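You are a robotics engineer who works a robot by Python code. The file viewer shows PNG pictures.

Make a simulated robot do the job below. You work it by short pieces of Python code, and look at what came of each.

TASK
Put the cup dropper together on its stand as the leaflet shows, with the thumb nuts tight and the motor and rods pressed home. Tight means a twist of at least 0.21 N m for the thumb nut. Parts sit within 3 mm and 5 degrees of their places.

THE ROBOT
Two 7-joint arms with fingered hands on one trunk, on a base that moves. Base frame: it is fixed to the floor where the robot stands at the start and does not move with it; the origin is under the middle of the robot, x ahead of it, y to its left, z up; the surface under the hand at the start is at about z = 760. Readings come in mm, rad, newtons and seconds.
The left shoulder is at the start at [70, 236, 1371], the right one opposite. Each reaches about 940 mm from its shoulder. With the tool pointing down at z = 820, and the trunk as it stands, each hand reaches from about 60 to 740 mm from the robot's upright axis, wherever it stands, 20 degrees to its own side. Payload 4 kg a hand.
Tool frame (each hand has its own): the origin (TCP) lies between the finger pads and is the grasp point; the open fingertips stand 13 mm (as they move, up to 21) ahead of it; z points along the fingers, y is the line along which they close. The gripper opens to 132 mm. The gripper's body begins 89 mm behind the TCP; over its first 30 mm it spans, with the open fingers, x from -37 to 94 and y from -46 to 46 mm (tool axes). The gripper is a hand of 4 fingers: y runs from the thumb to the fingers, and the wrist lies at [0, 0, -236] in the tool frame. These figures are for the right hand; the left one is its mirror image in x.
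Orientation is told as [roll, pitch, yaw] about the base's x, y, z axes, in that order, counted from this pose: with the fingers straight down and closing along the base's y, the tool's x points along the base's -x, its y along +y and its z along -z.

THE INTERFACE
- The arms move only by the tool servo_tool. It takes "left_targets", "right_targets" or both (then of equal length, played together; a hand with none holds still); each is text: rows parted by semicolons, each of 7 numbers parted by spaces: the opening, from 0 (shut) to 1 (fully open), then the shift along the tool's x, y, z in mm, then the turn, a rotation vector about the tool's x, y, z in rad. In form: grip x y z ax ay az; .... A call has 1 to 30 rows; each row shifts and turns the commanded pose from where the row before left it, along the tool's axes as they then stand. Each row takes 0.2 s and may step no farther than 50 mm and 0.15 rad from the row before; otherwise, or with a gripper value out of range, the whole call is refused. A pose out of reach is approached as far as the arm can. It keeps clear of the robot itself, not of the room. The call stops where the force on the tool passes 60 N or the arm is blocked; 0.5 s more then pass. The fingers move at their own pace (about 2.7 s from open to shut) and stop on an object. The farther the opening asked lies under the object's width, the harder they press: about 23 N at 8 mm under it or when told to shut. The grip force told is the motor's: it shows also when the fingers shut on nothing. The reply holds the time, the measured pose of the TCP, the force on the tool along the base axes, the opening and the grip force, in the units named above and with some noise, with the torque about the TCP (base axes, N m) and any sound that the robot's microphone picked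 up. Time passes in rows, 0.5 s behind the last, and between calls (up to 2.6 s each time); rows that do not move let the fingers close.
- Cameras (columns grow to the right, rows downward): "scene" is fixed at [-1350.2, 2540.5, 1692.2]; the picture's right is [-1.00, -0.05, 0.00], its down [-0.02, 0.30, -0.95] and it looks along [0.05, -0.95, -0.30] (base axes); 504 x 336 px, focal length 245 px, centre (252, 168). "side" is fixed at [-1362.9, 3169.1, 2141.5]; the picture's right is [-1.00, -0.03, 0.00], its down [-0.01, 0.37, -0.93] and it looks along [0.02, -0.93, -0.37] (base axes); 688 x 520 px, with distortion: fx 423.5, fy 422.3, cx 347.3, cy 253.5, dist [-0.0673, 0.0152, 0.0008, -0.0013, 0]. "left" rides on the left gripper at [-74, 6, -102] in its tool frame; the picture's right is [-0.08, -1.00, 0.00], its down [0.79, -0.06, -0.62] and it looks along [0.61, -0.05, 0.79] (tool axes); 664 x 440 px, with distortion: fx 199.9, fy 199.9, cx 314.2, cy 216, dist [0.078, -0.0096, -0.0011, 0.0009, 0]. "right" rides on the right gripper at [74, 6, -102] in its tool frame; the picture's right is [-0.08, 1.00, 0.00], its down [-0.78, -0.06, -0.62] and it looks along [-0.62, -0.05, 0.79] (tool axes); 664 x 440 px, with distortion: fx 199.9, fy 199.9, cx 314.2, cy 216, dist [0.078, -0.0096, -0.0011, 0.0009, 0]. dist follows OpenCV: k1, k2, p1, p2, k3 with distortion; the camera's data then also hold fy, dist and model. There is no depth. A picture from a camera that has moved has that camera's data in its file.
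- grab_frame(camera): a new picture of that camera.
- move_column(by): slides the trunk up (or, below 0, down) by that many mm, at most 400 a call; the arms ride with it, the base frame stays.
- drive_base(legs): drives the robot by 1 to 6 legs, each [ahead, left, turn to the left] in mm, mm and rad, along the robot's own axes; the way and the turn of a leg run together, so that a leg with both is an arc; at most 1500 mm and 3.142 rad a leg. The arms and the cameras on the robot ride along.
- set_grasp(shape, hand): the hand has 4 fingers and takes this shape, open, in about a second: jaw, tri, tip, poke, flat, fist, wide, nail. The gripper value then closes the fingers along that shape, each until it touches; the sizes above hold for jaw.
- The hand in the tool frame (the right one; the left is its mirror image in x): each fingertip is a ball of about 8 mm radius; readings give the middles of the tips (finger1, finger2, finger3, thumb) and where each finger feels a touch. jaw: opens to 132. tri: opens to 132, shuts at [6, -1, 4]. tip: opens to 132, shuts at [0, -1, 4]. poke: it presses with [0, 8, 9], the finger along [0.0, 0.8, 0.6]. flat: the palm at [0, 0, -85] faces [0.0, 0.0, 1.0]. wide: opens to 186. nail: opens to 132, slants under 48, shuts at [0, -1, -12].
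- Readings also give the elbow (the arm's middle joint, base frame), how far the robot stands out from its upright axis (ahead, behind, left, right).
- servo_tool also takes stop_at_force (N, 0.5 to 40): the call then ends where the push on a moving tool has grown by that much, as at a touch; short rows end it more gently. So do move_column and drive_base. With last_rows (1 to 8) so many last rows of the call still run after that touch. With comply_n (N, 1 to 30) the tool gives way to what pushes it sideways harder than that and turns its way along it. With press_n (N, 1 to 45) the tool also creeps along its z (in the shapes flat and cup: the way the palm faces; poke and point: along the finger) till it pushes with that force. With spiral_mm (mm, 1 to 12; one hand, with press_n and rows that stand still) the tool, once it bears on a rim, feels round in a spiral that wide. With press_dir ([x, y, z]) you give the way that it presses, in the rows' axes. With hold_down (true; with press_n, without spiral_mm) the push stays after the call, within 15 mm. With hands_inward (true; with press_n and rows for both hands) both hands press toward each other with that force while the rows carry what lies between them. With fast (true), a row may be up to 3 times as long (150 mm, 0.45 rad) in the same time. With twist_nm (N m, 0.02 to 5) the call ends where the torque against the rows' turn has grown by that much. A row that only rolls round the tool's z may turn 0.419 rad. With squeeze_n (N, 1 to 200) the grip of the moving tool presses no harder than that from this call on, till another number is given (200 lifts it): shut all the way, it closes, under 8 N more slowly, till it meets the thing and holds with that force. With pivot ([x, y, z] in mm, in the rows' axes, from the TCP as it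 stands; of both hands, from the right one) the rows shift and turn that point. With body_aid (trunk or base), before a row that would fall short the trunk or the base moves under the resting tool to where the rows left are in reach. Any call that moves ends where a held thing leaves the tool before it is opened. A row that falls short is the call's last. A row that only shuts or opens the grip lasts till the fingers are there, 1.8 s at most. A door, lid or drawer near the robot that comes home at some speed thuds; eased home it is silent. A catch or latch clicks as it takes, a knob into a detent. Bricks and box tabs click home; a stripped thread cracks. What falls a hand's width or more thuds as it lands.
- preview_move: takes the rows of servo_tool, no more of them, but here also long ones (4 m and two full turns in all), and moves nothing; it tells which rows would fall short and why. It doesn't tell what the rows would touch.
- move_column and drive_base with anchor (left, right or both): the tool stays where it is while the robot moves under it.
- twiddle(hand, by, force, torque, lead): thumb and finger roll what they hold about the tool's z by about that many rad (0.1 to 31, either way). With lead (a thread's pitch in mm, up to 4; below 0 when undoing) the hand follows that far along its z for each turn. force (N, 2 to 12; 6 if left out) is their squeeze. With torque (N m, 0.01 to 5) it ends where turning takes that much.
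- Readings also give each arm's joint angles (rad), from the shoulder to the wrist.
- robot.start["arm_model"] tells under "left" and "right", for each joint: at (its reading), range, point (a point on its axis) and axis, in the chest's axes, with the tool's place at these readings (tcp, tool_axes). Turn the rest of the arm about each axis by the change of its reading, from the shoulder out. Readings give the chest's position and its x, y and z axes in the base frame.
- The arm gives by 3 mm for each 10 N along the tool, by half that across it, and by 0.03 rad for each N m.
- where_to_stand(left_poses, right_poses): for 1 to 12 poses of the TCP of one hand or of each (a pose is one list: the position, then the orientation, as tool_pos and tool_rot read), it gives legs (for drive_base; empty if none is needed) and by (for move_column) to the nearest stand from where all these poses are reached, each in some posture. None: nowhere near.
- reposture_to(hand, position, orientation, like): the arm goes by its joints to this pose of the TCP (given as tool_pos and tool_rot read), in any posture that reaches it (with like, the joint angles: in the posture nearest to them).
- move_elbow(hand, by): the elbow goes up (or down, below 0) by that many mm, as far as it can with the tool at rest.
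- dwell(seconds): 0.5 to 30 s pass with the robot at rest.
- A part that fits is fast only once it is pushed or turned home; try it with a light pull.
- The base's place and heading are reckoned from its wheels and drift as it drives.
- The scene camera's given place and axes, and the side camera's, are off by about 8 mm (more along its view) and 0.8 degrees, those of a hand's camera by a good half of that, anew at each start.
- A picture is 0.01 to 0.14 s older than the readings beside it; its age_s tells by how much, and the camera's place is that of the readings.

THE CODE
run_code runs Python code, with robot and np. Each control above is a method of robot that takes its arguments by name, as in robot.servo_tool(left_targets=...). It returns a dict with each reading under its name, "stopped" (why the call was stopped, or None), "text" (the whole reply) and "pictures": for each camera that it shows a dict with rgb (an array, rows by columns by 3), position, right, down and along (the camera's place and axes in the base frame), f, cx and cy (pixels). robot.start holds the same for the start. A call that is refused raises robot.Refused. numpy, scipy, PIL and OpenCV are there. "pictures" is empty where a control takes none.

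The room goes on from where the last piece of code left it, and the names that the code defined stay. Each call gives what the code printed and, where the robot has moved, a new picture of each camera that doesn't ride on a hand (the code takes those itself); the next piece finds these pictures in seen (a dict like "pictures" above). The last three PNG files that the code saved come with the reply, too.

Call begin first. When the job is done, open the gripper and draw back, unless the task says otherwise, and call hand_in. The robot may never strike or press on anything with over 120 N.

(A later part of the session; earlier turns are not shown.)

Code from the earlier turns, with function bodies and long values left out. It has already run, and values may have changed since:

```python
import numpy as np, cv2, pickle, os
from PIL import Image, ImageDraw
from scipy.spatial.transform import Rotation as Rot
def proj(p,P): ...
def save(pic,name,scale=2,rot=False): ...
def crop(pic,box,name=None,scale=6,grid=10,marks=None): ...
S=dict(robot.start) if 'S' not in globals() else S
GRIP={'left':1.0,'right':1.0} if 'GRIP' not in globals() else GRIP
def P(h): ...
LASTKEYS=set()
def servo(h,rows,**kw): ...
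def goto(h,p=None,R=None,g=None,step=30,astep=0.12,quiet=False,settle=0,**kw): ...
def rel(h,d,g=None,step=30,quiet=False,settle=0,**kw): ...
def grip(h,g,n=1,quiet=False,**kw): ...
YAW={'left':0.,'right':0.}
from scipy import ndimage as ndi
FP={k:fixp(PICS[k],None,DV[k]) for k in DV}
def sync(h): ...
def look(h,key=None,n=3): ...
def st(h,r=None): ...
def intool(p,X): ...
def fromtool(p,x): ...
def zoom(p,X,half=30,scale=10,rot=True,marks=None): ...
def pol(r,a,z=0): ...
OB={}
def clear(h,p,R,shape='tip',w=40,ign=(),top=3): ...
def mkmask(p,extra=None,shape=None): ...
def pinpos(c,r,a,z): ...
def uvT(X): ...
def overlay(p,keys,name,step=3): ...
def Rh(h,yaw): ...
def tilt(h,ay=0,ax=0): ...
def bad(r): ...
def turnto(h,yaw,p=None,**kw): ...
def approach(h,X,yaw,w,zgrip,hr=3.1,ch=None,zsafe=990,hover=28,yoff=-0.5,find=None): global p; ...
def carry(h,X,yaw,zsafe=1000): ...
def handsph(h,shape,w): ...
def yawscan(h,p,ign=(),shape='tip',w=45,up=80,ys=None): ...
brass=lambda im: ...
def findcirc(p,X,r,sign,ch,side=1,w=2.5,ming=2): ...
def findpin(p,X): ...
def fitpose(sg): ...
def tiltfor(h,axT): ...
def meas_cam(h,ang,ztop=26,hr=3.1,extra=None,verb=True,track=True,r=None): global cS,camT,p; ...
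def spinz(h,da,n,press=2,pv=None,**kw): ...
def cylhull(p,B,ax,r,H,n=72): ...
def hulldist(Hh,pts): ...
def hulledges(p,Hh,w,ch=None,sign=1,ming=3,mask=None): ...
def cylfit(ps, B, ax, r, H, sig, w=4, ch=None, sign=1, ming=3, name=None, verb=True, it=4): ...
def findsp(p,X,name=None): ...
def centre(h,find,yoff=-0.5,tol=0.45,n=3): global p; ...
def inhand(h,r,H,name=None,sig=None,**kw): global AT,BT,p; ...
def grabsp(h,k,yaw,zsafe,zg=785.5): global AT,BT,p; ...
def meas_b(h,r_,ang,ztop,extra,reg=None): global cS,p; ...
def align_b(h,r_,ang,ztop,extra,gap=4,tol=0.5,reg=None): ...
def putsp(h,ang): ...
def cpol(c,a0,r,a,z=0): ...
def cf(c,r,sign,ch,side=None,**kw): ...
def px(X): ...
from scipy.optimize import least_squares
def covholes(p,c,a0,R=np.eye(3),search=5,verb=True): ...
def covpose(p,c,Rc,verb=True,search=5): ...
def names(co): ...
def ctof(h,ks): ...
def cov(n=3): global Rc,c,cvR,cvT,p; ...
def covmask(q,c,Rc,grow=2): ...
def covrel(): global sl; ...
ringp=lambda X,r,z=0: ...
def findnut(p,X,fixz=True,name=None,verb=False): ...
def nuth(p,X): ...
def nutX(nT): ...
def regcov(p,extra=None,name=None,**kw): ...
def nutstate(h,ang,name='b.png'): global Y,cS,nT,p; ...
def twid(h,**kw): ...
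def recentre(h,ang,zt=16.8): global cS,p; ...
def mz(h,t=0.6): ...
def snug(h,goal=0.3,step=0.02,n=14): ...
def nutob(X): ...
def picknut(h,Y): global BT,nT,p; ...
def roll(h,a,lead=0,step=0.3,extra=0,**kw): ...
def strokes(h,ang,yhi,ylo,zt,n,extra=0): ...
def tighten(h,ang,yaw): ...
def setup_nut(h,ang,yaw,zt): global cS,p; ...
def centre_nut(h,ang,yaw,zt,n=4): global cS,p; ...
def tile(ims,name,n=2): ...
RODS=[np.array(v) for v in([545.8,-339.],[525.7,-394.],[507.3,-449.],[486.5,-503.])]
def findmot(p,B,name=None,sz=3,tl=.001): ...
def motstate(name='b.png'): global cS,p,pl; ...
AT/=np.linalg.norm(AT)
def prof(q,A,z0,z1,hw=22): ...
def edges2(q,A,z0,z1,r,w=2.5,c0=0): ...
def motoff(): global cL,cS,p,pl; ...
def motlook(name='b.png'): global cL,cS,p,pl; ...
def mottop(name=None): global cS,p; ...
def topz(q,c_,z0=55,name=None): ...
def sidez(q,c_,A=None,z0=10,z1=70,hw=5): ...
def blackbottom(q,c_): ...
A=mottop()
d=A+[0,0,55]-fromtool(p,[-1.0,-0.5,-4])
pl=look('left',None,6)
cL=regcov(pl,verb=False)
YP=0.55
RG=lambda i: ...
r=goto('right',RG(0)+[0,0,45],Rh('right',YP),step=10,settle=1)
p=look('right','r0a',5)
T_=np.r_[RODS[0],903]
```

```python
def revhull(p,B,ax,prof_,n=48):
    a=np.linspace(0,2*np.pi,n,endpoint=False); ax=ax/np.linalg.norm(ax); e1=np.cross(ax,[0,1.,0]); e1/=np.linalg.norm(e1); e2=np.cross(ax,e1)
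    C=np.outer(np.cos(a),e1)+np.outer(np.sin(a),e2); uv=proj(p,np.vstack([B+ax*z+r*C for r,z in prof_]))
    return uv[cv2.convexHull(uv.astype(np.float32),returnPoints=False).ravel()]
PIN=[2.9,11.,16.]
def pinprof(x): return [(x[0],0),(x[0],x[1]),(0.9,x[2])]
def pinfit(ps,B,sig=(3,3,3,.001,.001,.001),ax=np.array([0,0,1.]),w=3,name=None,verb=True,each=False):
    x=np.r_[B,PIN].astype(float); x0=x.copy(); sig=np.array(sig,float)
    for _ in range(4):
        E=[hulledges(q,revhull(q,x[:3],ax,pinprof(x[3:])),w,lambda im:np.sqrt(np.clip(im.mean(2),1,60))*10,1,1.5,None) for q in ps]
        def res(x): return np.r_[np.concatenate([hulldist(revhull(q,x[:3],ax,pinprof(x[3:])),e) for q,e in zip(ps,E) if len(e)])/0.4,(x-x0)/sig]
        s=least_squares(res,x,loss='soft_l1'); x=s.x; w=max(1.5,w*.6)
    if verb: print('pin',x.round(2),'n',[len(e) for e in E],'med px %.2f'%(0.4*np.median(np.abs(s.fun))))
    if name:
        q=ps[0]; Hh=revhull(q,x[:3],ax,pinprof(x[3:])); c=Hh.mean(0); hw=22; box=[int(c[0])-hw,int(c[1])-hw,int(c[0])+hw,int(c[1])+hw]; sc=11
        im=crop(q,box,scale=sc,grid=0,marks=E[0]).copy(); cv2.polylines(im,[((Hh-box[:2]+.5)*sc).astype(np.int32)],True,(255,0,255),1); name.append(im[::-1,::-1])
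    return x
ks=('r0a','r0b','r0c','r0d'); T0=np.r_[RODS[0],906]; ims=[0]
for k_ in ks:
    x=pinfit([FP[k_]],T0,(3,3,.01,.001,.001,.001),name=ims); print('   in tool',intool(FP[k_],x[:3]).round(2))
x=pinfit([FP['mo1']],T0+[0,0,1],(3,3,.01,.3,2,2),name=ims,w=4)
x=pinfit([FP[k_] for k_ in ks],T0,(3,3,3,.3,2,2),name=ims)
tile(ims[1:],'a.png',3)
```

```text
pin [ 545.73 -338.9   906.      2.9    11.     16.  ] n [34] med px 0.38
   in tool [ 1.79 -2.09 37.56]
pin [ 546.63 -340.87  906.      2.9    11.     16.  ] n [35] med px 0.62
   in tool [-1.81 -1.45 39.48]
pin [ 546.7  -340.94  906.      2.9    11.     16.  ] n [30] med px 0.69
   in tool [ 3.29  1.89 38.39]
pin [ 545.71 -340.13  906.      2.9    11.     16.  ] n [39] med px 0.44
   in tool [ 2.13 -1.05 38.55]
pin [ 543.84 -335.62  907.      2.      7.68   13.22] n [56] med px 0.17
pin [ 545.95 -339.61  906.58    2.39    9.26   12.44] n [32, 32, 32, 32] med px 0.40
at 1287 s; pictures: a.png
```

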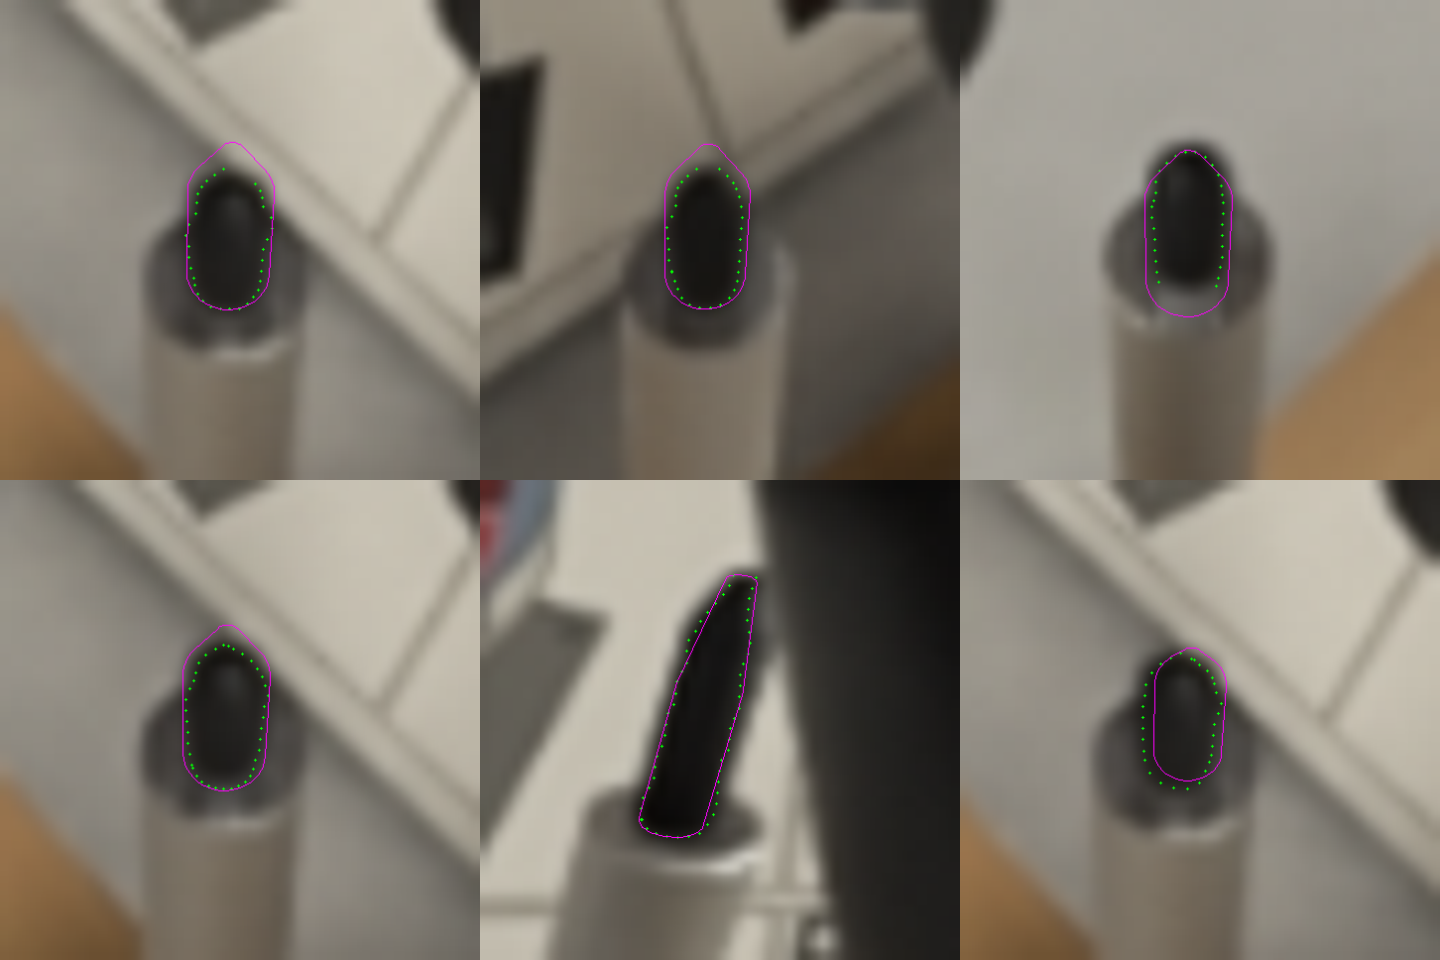

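```python
PIN=[2.4,9.,12.8]; ZS=906.5
def rodtop(X,n=4,ims=None):
    global p
    p=look('right',None,n); x=pinfit([p],X,(3,3,.01,.001,.001,.001),verb=False,name=ims); return x[:3]
def touchavg(h,n=14):
    T=[];W=[];Ft=[]
    for i in range(n):
        servo(h,[[GRIP[h],0,0,0,0,0,0]]); t=S.get(h+'_touch') if h+'_touch' in LASTKEYS else None
        if t and t[1] and t[3]: T.append(t[1]+t[3]); Ft.append(S[h+'_fingertips'][1]+S[h+'_fingertips'][3])
        W.append(S[h+'_gripper_width'])
    T=np.array(T); print('touch finger',T[:,:3].mean(0).round(2),'thumb',T[:,3:].mean(0).round(2),'mean x %.2f'%T[:,[0,3]].mean(),'+- %.2f'%(T[:,[0,3]].mean(1).std()/np.sqrt(len(T))),'tips',np.mean(Ft,0).round(1),'w',W[0],W[-1],'ff',S[h+'_finger_force'])
    return T[:,[0,3]].mean()
def downrod(T,px=-0.6,tol=0.35):
    T=rodtop(T); d=T-fromtool(p,[px,-0.5,-3.5]); rel('right',[d[0],d[1],0],quiet=True)
    r=rel('right',[0,0,d[2]],step=4,stop_at_force=2.5,settle=1,quiet=True)
    if r['stopped']: st('right'); raise RuntimeError('touch')
    return centrod(T,px,tol)
def centrod(T,px=-0.6,tol=0.35,n=5):
    for i in range(n):
        T=rodtop(T); t_=intool(p,T); print('shoulder in tool',t_.round(2),'TCP',P('right').round(1))
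        if abs(t_[0]-px)<tol and abs(t_[1]+0.5)<0.9: break
        d=T-fromtool(p,[px,-0.5,0]); d[2]=0; rel('right',d*.75,settle=2,quiet=True)
    return T
T_=downrod(np.array([545.95,-339.6,ZS]))
ims=[0]; T_=rodtop(T_,ims=ims); t0=intool(p,T_); ims.append(zoom(p,T_-[0,0,8],40,6))
grip('right',0.0,3,squeeze_n=5); touchavg('right')
T_=rodtop(fromtool(p,t0),ims=ims); print(t0,intool(p,T_)); ims.append(zoom(p,T_-[0,0,8],40,6)); tile(ims[1:],'a.png')
```

```text
shoulder in tool [-0.12 -1.3  -3.47] TCP [ 544.9 -339.4  903. ]
shoulder in tool [-0.8  -0.44 -4.31] TCP [ 545.3 -341.   902.2]
r t=1293 pos [ 544.3 -339.7  902.7] rpy [ 0.003 -0.002  0.555] F [ 0.  -0.3 -0.5] M [ 0.01 -0.03 -0.02] w 7.0 ff 4.9  {'right_touch': [None, [-1.0, 6.4, 5.6], None, [-1.1, -5.0, 3.8]], 'right_mean force': [0.06, 0.04, 0.09]}
touch finger [-1.06  7.03  5.01] thumb [-1.01 -5.23  3.86] mean x -1.04 +- 0.07 tips [ -0.3  11.6   4.8   0.5 -12.3   2.9] w 7.0 7.0 ff 5.0
[-0.799 -0.436 -4.312] [-1.312  0.582 -4.415]
at 1298 s; pictures: scene, side, a.png
```

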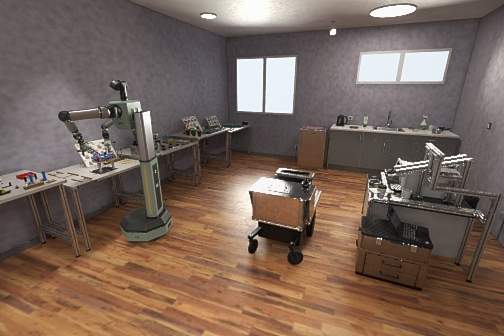

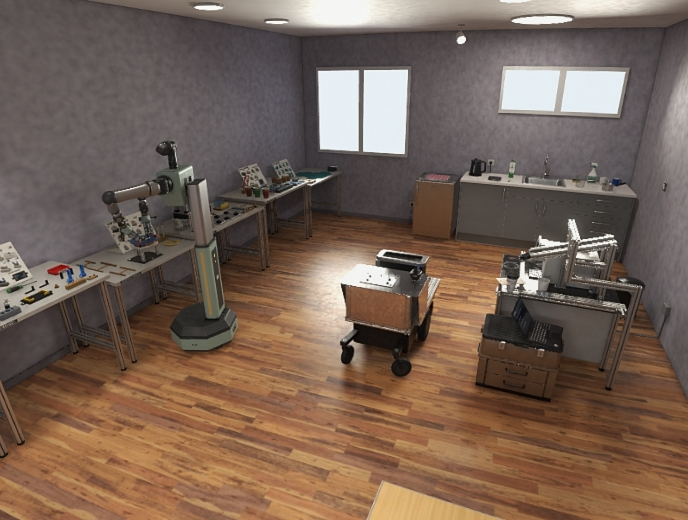

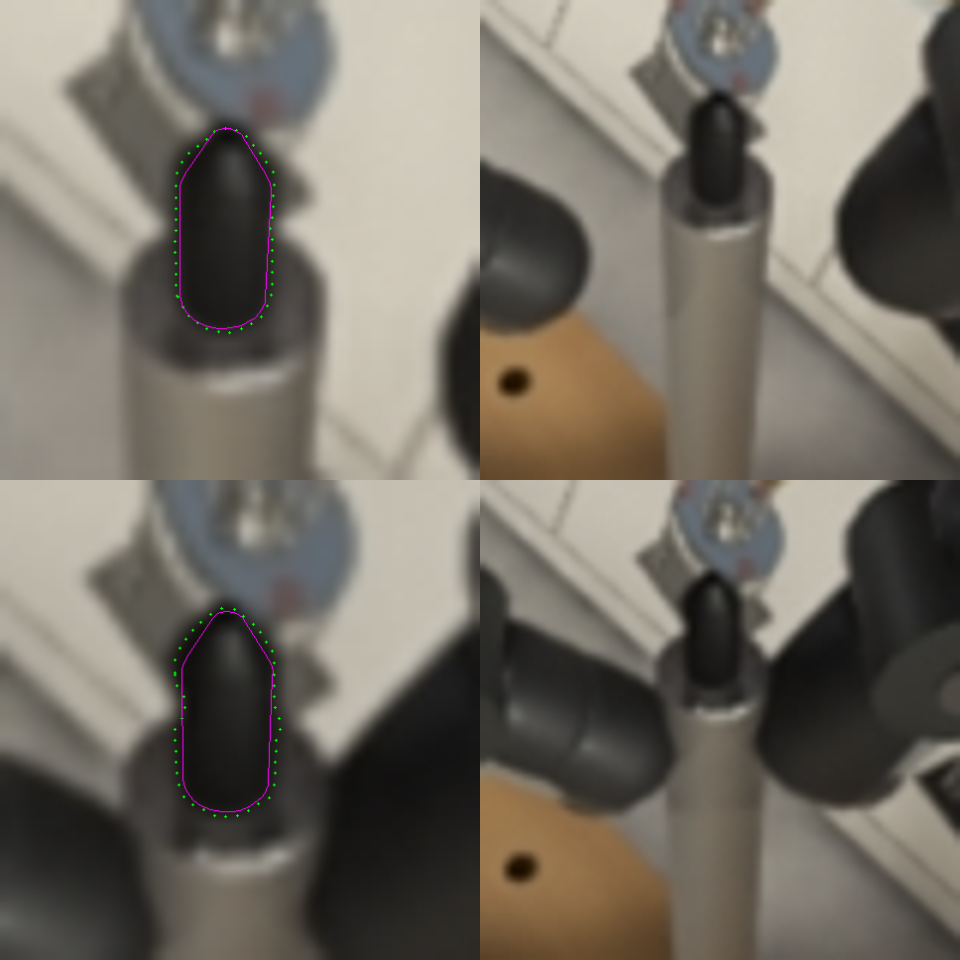

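```python
grip('right',24/132,2,quiet=True)
T_=centrod(T_,0.6,0.3); t0=intool(p,T_)
grip('right',0.0,3,squeeze_n=5); touchavg('right')
ims=[0]; T_=rodtop(fromtool(p,t0),ims=ims); print(t0,intool(p,T_)); ims.append(zoom(p,T_-[0,0,8],40,6)); tile(ims[1:],'a.png')
```

```text
shoulder in tool [-0.66 -1.14 -4.32] TCP [ 545.3 -340.9  902.2]
shoulder in tool [-0.4  -0.49 -3.44] TCP [ 545.3 -339.1  903.1]
shoulder in tool [ 0.93 -0.64 -3.5 ] TCP [ 546.6 -338.2  903. ]
shoulder in tool [ 0.78 -0.53 -3.49] TCP [ 546.5 -338.5  903. ]
r t=1303 pos [ 546.7 -339.2  903.7] rpy [ 0.003 -0.002  0.555] F [-0.2 -0.4 -0.5] M [ 0.02  0.03 -0.02] w 6.6 ff 4.7  {'right_touch': [None, [0.7, 4.7, 5.1], None, [-0.8, -5.9, 3.9]], 'right_mean force': [-0.18, -0.06, -0.06]}
touch finger [1.01 4.86 5.18] thumb [-1.2  -5.97  4.1 ] mean x -0.10 +- 0.07 tips [  0.1  10.9   5.8   0.2 -14.1   3.5] w 6.6 6.6 ff 4.8
[ 0.784 -0.53  -3.49 ] [ 0.799 -0.388 -3.491]
at 1308 s; pictures: scene, side, a.png
```

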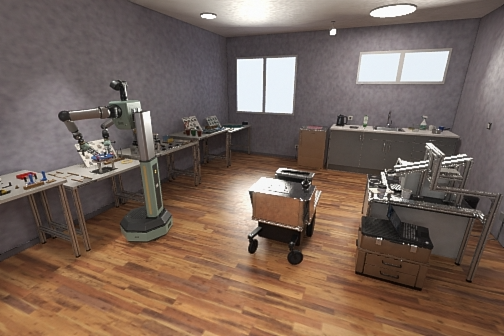

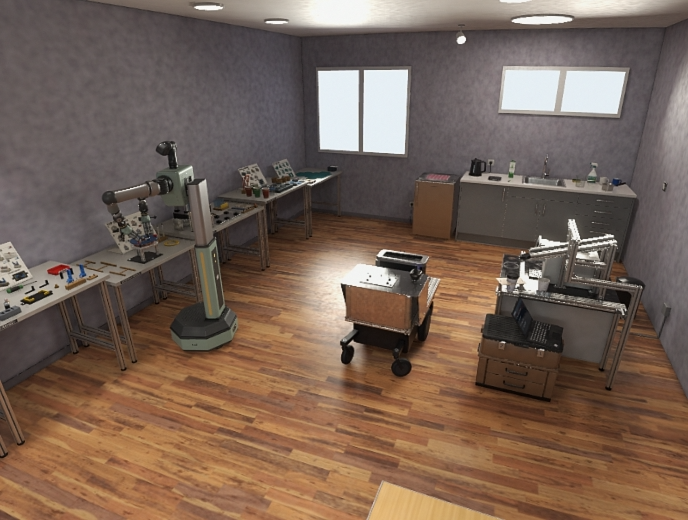

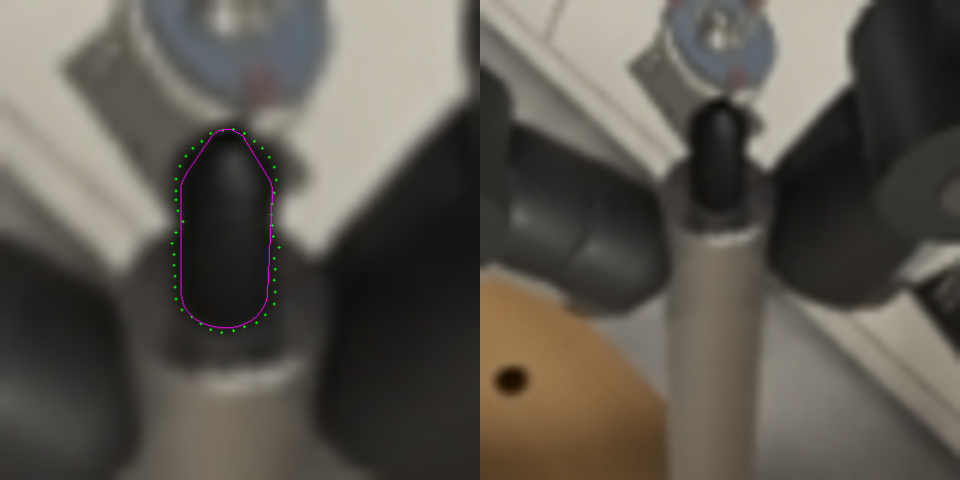

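```python
tT=intool(p,T_); pin0=p
r=rel('right',[0,0,14],step=2,stop_at_force=4,settle=1)
r=rel('right',[0,0,30],step=5,stop_at_force=4,settle=3)
ims=[0]; p=look('right',None,6); T_=pinfit([p],fromtool(p,tT),(3,3,.01,.001,.001,.001),verb=False,name=ims)[:3]; print(tT,intool(p,T_))
ims+=[zoom(p,fromtool(p,tT+[0,0,118]),16,30),zoom(pin0,fromtool(pin0,tT+[0,0,118]),16,30),zoom(p,fromtool(p,tT+[0,0,45]),50,9)]; tile(ims[1:],'a.png'); save(p,'b.png',rot=True); FP['r0h']=p
```

```text
r t=1310 pos [ 547.2 -339.6  915.8] rpy [ 0.003 -0.002  0.555] F [ 0.7  0.7 -0.4] M [-0.03 -0.01  0.  ] w 6.4 ff 5.2  {'right_touch': [None, [1.1, 5.1, 5.4], None, [-1.0, -5.8, 4.2]]}
r t=1312 pos [ 546.  -338.7  945.9] rpy [ 0.003 -0.002  0.555] F [ 0.   0.5 -0.3] M [ 0.01  0.01 -0.01] w 6.4 ff 5.2  {'right_touch': [None, [0.9, 5.0, 4.7], None, [-1.3, -6.2, 4.3]], 'right_mean force': [-0.3, 0.2, -0.25]}
[ 0.799 -0.388 -3.491] [ 0.876 -0.187 -3.491]
at 1312 s; pictures: scene, side, a.png, b.png
```

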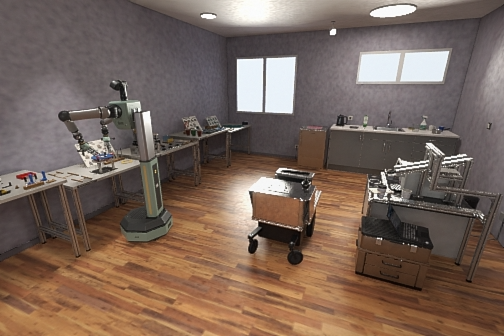

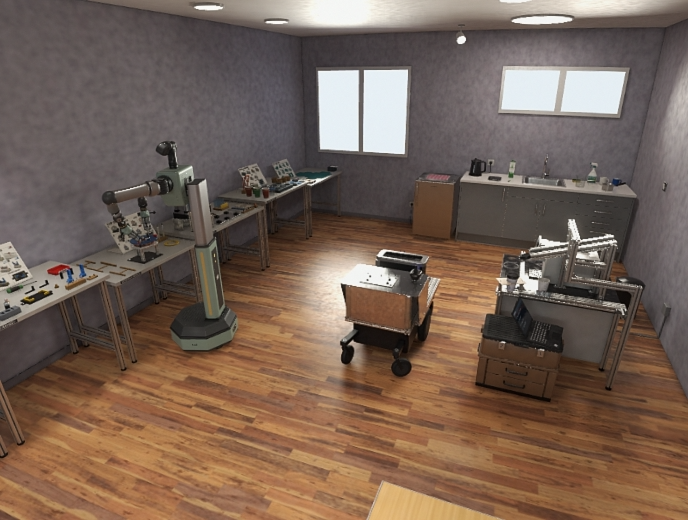

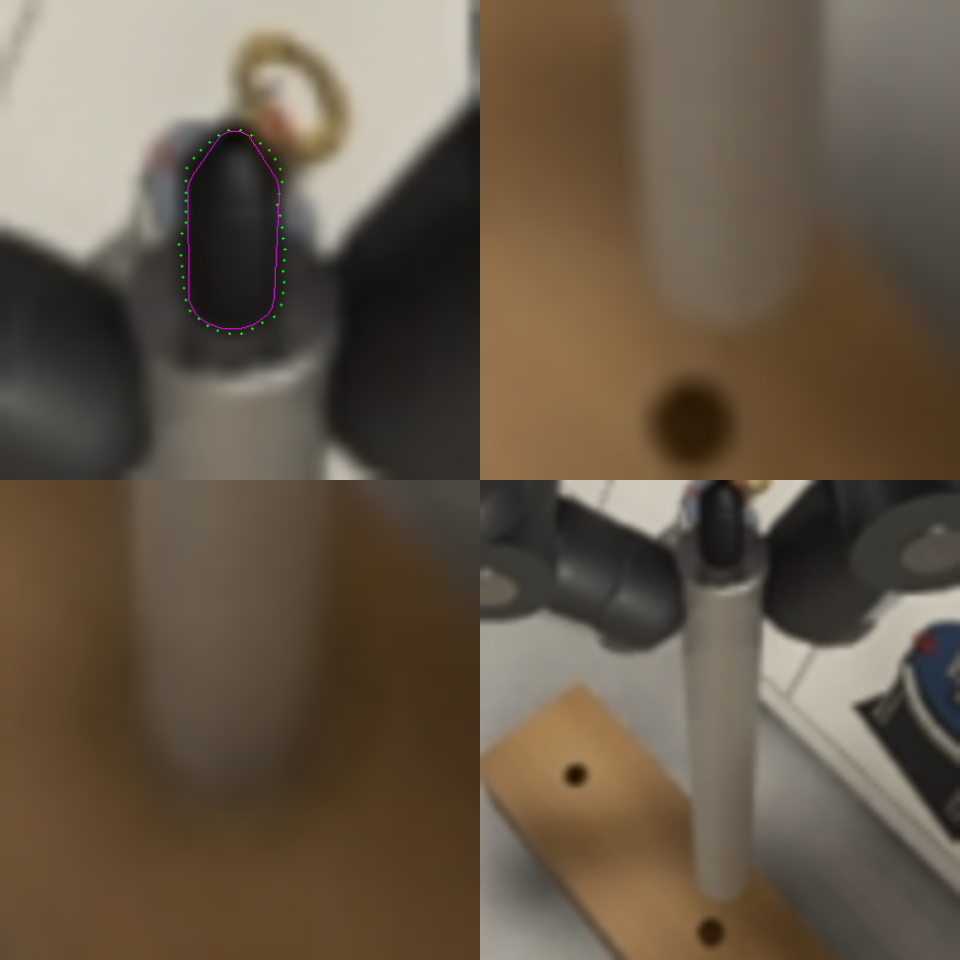

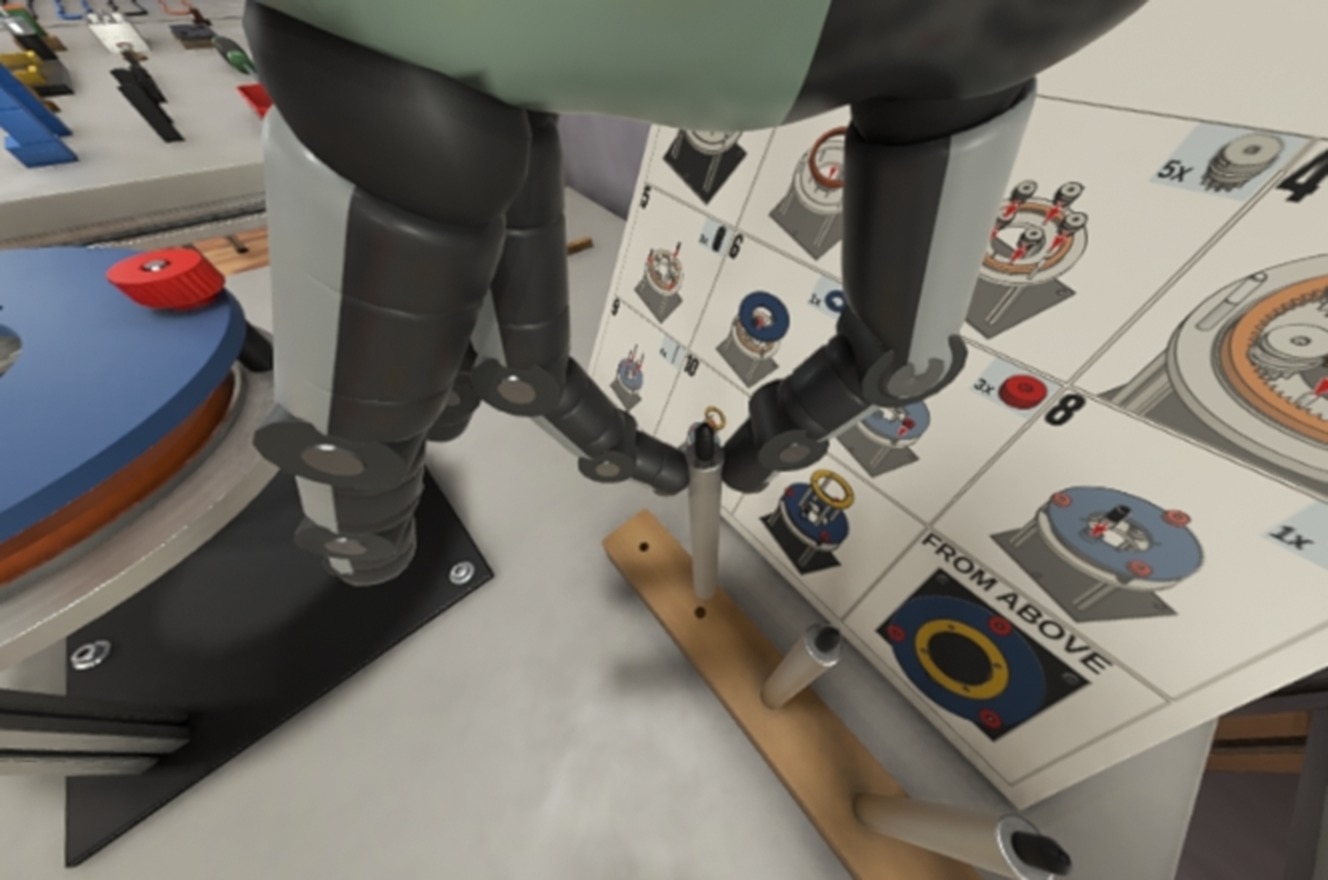

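```python
tT=intool(p,T_); RL=119.
tilt('left',0.48); sync('left'); r=goto('left',[490,120,1005],Rh('left',1.42),step=12,settle=1,quiet=True)
YN=-0.15; HA=315; HP=pol(53.1,HA,932); print(HP)
sync('right'); r=goto('right',[RODS[0][0],RODS[0][1],1100],step=15,quiet=True)
r=turnto('right',YN,[HP[0],HP[1],1100],quiet=True,step=15); sync('right')
r=goto('right',[HP[0],HP[1],1080],Rh('right',YN),step=6,settle=2); print(S['right_joint angles'],S['right_elbow'],S['left_elbow'])
p=look('right',None,6); pl=look('left',None,6); save(p,'a.png',rot=True); save(pl,'b.png',rot=True)
RX=np.array([[0,0,z,8] for z in range(-15,125,6)])
cS=regcov(p,RX); cL=regcov(pl)
gm=lambda im:(255*(np.clip(im,0,255)/255.)**0.6).astype(np.uint8)
AL=pinpos(cL,53.1,HA,38); AR=pinpos(cS,53.1,HA,38)
tile([gm(zoom(pl,AL+[0,0,20],22,22,marks=np.array([AL+[0,0,z] for z in range(0,160,10)]))),gm(zoom(pl,AL+[0,0,80],60,8,marks=np.array([AL+[0,0,z] for z in range(0,160,10)]))),gm(zoom(p,AR+[0,0,20],18,26,marks=np.array([AR+[0,0,z] for z in range(0,160,10)]))),gm(zoom(p,AR+[0,0,90],55,8,marks=np.array([AR+[0,0,z] for z in range(0,160,10)])))],'c.png')
```

```text
[ 460.204 -101.212  932.   ]
r t=1323 pos [ 461.8 -100.4 1079.7] rpy [ 0.001 -0.003 -0.155] F [-0.4 -0.2 -0.5] M [0.04 0.04 0.  ] w 6.7 ff 5.5  {'right_touch': [None, [0.3, 5.6, 5.4], None, [-0.3, -6.4, 4.3]], 'right_mean force': [0.33, 0.59, -0.49]}
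[1.773, 0.45, -1.991, 1.967, -1.196, 0.038, 1.651] [397.4, -358.2, 1497.9] [343.0, 452.8, 1431.3]
reg [437.6  -52.58 891.33] n [124, 19, 72] med 0.13
reg [438.44 -52.56 892.75] n [77, 83, 41, 50] med 0.41
at 1323 s; pictures: scene, side, a.png, b.png, c.png
```

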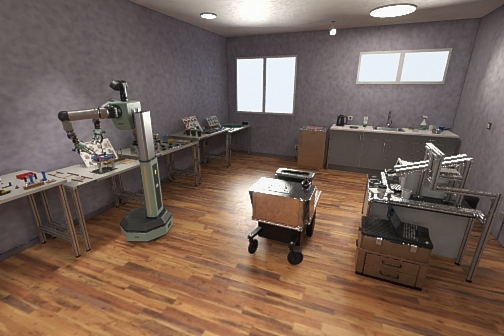

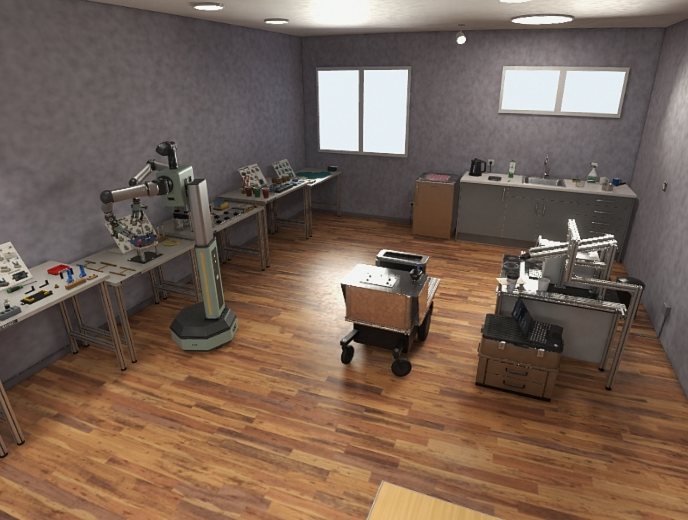

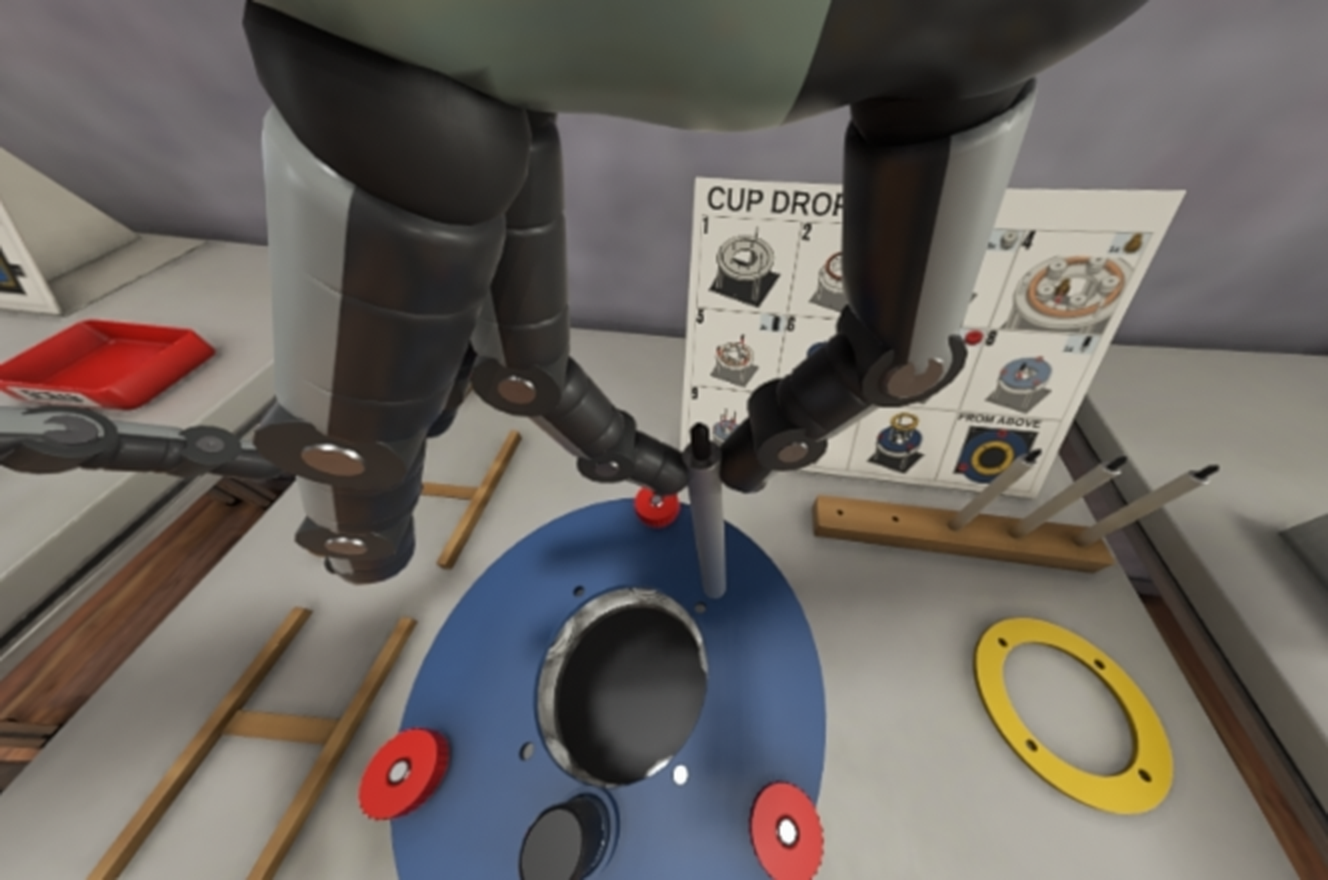

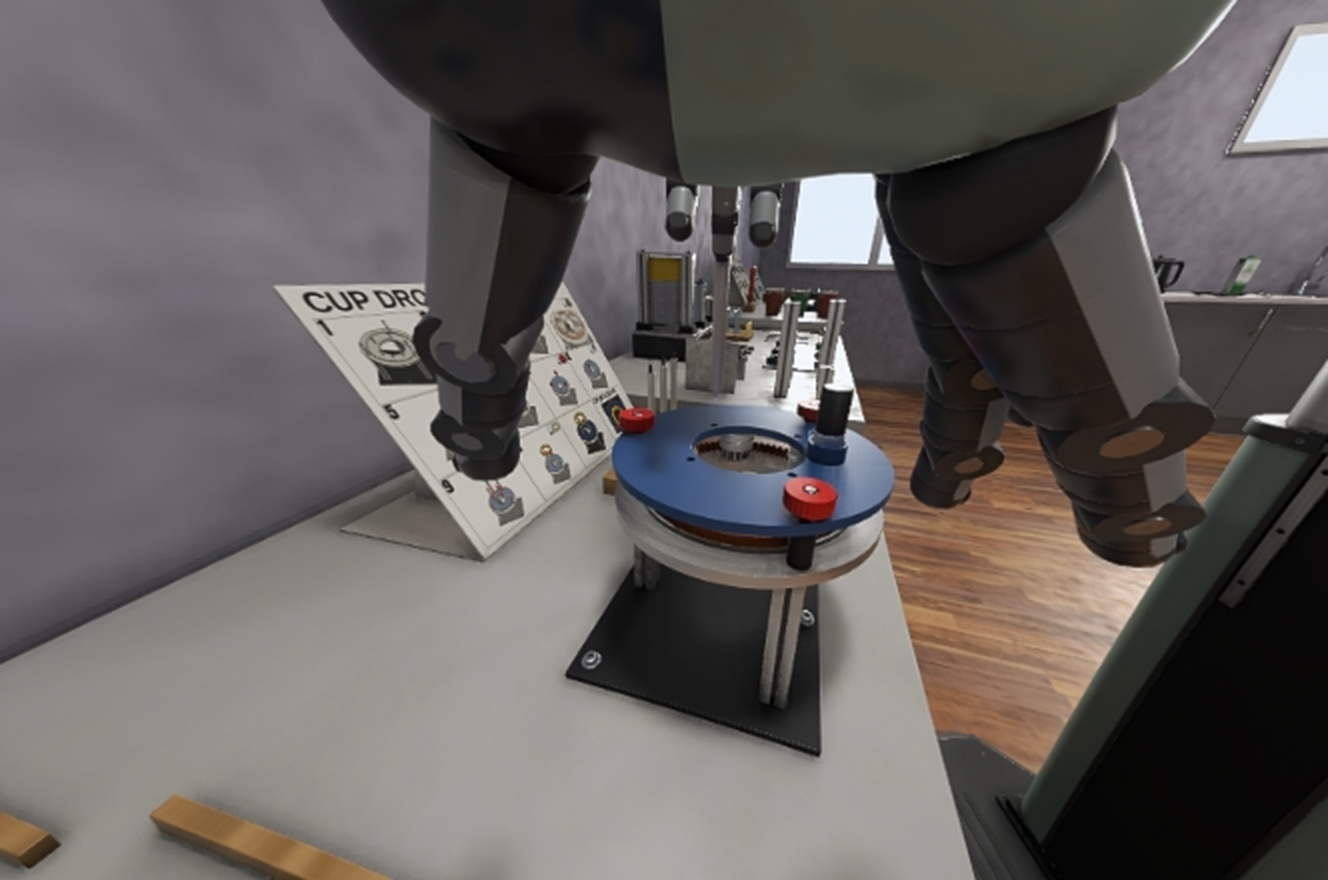

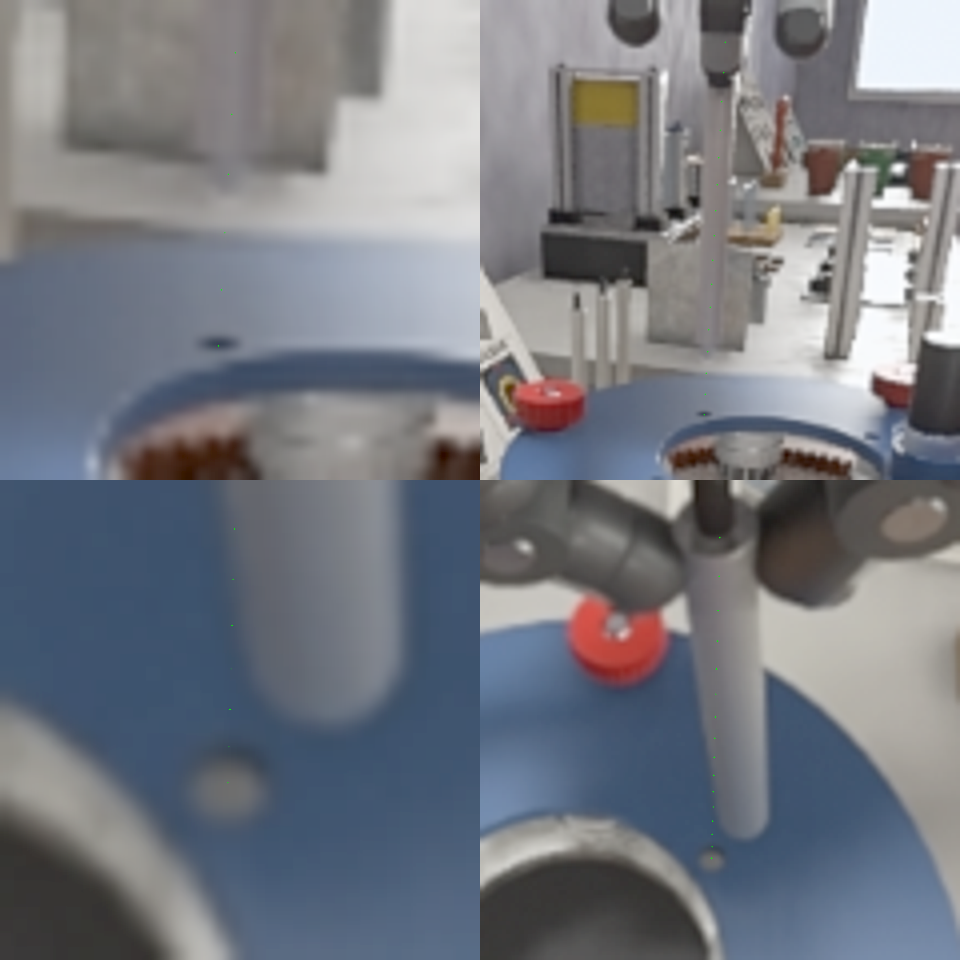

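```python
def rodline(q,A,zb,c0=0,sl=0,top=95,verb=False):
    # lateral position of the rod over the hole A at heights zb+6.. ; returns c(zb), slope
    zs=np.arange(zb+8,zb+top,8.); w=2.2
    for it in range(3):
        C=[];Z=[];G=[]
        for z in zs:
            t,pr_,s_=prof(q,A,z-3,z+3,hw=26); g=np.linalg.norm(np.gradient(np.sqrt(np.clip(pr_,1,None)),axis=0),axis=1)*10
            cc=c0+sl*(z-zb); cs=np.arange(cc-w,cc+w,0.1); gi=lambda x:np.interp(x,t,g)
            sc=np.sqrt(gi(cs-RW)*gi(cs+RW)); j=int(np.argmax(sc))
            if 0<j<len(cs)-1: C.append(cs[j]); Z.append(z-zb); G.append(sc[j])
        C=np.array(C);Z=np.array(Z)
        if len(C)<3: return np.nan,np.nan,9,s_
        s=least_squares(lambda x:(x[0]+x[1]*Z-C),[c0,sl],loss='cauchy',f_scale=0.2); c0,sl=s.x; w=1.5
    if verb: print(np.round(C,1),np.round(G,1))
    return c0,sl,np.median(np.abs(s.fun)),s_
RW=6.0
zb=p['tool'][0][2]-(tT[2]+RL)-AR[2]; print('bottom over cover',zb)
print(rodline(p,AR,zb,8,-0.07,verb=True)); print(rodline(pl,AL,zb,0,0,verb=True))
```

```text
bottom over cover 34.68222782447867
[6.9 6.5 5.9 5.4 4.6 4.1 3.6 3.  2.6 1.8 1.3] [1.9 1.8 2.  2.3 2.5 2.5 3.2 3.2 3.3 2.  3. ]
(np.float64(7.573151643774229), np.float64(-0.07142822938599877), np.float64(0.028545417521802285), array([-0.25 , -0.968,  0.   ]))
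[ 0.7  0.   0.9 -1.5 -0.7 -1.5 -1.  -0.6  0.1 -0.3] [0.2 0.2 0.4 0.7 1.2 1.2 2.2 1.4 1.5 1.1]
(np.float64(0.17817595294446725), np.float64(-0.010650677913697766), np.float64(0.5532769672845408), array([-0.991,  0.136,  0.   ]))
at 1323 s; pictures: none, as the robot has not moved
```

```python
def rodpose(q,T,B,name=None,w=3):
    # T: shoulder (world), B: guess of the lower shoulder; fits the two tilts with the length fixed
    mkmask(q); ax0=(T-B)/np.linalg.norm(T-B); x=np.zeros(2)
    A=lambda x: Rot.from_rotvec([x[0],x[1],0]).apply(ax0)
    H=lambda x: revhull(q,T,A(x),[(RW,0),(RW,-RL+.5),(RW-.5,-RL)])
    for it in range(4):
        Hh=H(x); ut=proj(q,T-A(x)*25)[0]; ub=proj(q,T-A(x)*RL)[0]; dv=(ub-ut)/np.linalg.norm(ub-ut)
        E=np.vstack([hulledges(q,Hh,w,(lambda im,c_=c_:np.sqrt(np.clip(im[...,c_],1,None))*10),0,1.5,q['mask']) for c_ in(0,1)]); E=E[(E-ut)@dv>0]
        end=(E-ub)@dv>1.0
        s=least_squares(lambda x:np.r_[hulldist(H(x),E)/0.3,x/0.1],x,loss='cauchy',x_scale=0.01); x=s.x; w=max(1.5,w*.6)
    if name is not None:
        Hh=H(x); c=ub; hw=16; box=[int(c[0])-hw,int(c[1])-hw,int(c[0])+hw,int(c[1])+hw]; sc=15
        im=gm(crop(q,box,scale=sc,grid=0,marks=E)).copy(); cv2.polylines(im,[((Hh-box[:2]+.5)*sc).astype(np.int32)],True,(255,0,255),1); name.append(im[::-1,::-1])
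    return T-A(x)*RL,A(x),int(end.sum())
def rodstate(name='a.png',side=True):
    global p,pl,cS,cL,bT,tT,AT,AR,AL
    p=look('right',None,5); ims=[0]
    T=pinfit([p],fromtool(p,tT),(3,3,.01,.001,.001,.001),verb=False)[:3]; t_=intool(p,T); t_[2]=tT[2]; tT=t_
    B,ax,ne=rodpose(p,fromtool(p,tT+RO),fromtool(p,bT),ims); bT=intool(p,B); AT=p['tool'][1].T@ax
    cS=regcov(p,np.array([[*(tT+(bT-tT)*f),9] for f in np.linspace(-.1,1.02,24)]),verb=False); AR=pinpos(cS,53.1,HA,38); d=AR-B
    print('top',tT.round(2),'foot',bT.round(2),'n end',ne,'world axis',ax.round(3),'| hole - foot',d.round(2),'w',S['right_gripper_width'])
    if side:
        pl=look('left',None,6); cL=regcov(pl,verb=False); AL=pinpos(cL,53.1,HA,38)
        print('   right line',np.round(rodline(p,AR,-d[2],-d@prof(p,AR,0,1)[2],0)[:3],3),'left line',np.round(rodline(pl,AL,-d[2],0,0)[:3],3))
        ims.append(gm(zoom(pl,AL+[0,0,-d[2]*.6],16,30,marks=np.array([AL+[0,0,z] for z in range(0,160,5)]))))
    if name: tile(ims[1:],name)
    return d
RO=np.array([-1.5,0,2.0])   # apparent shift of the right camera along its ray
bT=tT+[0,-8.4,RL]; d=rodstate('a.png')
tiltfor('right',np.array([0,AT[1],AT[2]])); R_=Rh('right',YN)
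sync('right'); X=P('right')+np.array([AR[0],AR[1],0])-np.r_[fromtool(p,tT+RO)[:2],0]
r=goto('right',X,R_,step=5,astep=0.025,settle=2); d=rodstate('b.png')
```

```text
top [ 0.7   1.06 -3.49] foot [  0.87  -8.08 117.15] n end 30 world axis [0.024 0.073 0.997] | hole - foot [  1.3    7.75 -33.03] w 6.7
   right line [6.292 0.027 0.833] left line [ 0.13  -0.002  0.479]
tilt [-0.077  0.     0.   ] [0. 0. 1.]
r t=1324 pos [ 457.9 -100.5 1081.7] rpy [ 0.081 -0.002 -0.154] F [0.6 0.5 0.9] M [0.   0.02 0.02] w 6.6 ff 4.7  {'right_touch': [None, [0.2, 6.0, 5.1], None, [-1.0, -5.6, 3.8]], 'right_mean force': [-0.02, 0.45, 0.18]}
top [ 0.73  0.61 -3.49] foot [  1.24  -8.46 117.15] n end 32 world axis [ 0.018 -0.007  1.   ] | hole - foot [  1.99   1.1  -33.19] w 6.6
   right line [1.358 0.005 0.013] left line [ 2.463 -0.045  0.39 ]
at 1324 s; pictures: scene, side, a.png, b.png
```

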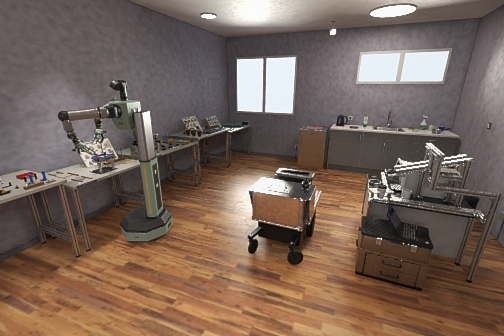

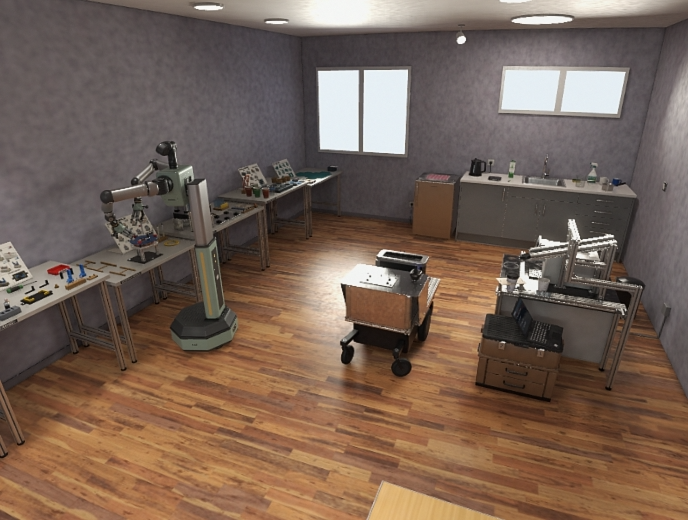

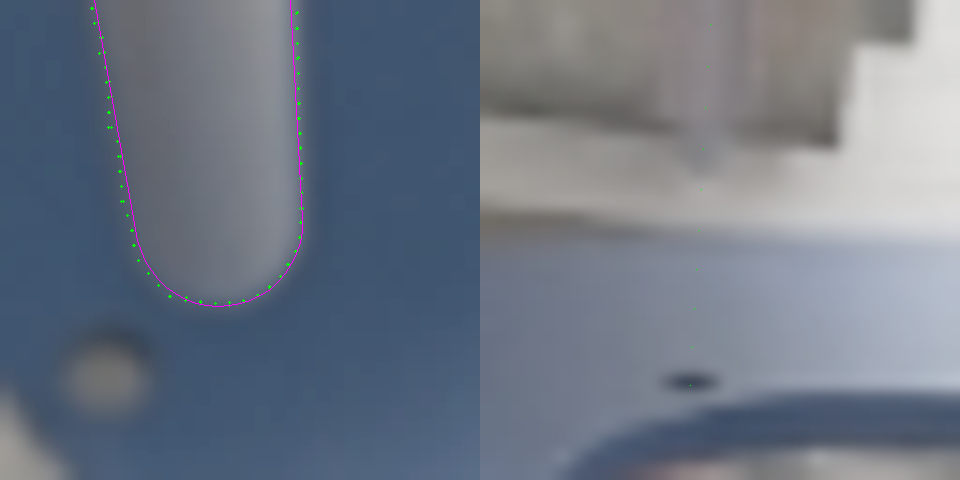

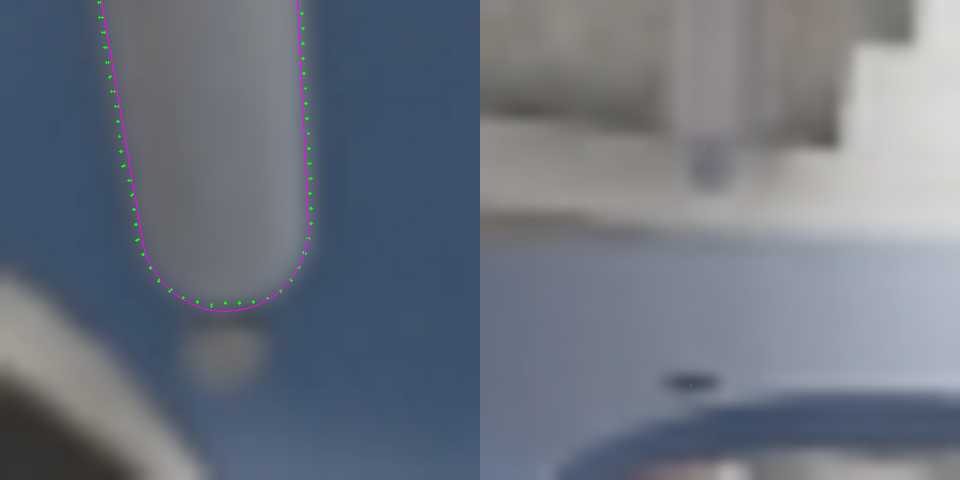

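```python
def pinside(q,A,zb):
    t,pr_,s_=prof(q,A,zb-5.5,zb-2.5,hw=14); g=pr_.mean(1); sm=lambda s:ndi.gaussian_filter1d(g,s*10)
    dog=sm(1.0)-sm(3.5); m=np.abs(t)<5; j=np.argmax(np.abs(dog)*m)
    return t[j],round(dog[j],1),s_
print(pinside(pl,AL,-d[2]))
def rodoff(name=None):
    d=rodstate(name); cl_,gq,sl_=pinside(pl,AL,-d[2]); sr_=prof(p,AR,0,1)[2]
    cr_,slope,_,_=rodline(p,AR,-d[2],-d@sr_,0); cr_-=slope*5
    e=np.linalg.solve(np.array([sl_[:2],sr_[:2]]),[-cl_,-cr_]); print('   pin: left',round(cl_,2),gq,'right',round(cr_,2),'-> move',e.round(2),'| bias of right fit',(d[:2]-e).round(2))
    return d,e
d,e=rodoff(); DB=d[:2]-e
r=rel('right',[e[0],e[1],d[2]+10.5],step=3,stop_at_force=2,settle=2); d,e=rodoff('a.png')
```

```text
(np.float64(0.4999999999999485), np.float64(-8.3), array([-0.991,  0.136,  0.   ]))
top [ 0.71  0.61 -3.49] foot [  1.22  -8.46 117.15] n end 32 world axis [ 0.018 -0.007  1.   ] | hole - foot [  1.96   1.1  -33.2 ] w 6.6
   right line [1.39  0.004 0.089] left line [ 2.412 -0.046  0.205]
   pin: left 0.5 -8.9 right 1.37 -> move [0.68 1.3 ] | bias of right fit [ 1.28 -0.2 ]
r t=1326 pos [ 459.5 -101.5 1058.3] rpy [ 0.079 -0.002 -0.153] F [-0.3  0.  -0.1] M [-0.04 -0.01  0.  ] w 7.1 ff 4.7  {'right_touch': [None, [-0.3, 6.9, 5.1], None, [-1.5, -6.0, 3.7]], 'right_mean force': [-0.1, 0.17, -0.69]}
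top [ 0.63  0.42 -3.49] foot [  1.3   -7.17 117.25] n end 32 world axis [ 0.017 -0.017  1.   ] | hole - foot [  1.19  -1.79 -10.12] w 7.1
   right line [-1.612  0.016  0.031] left line [ 0.663 -0.012  0.589]
   pin: left -1.6 -4.4 right -1.69 -> move [-1.81 -1.45] | bias of right fit [ 3.   -0.34]
at 1326 s; pictures: scene, side, a.png
```

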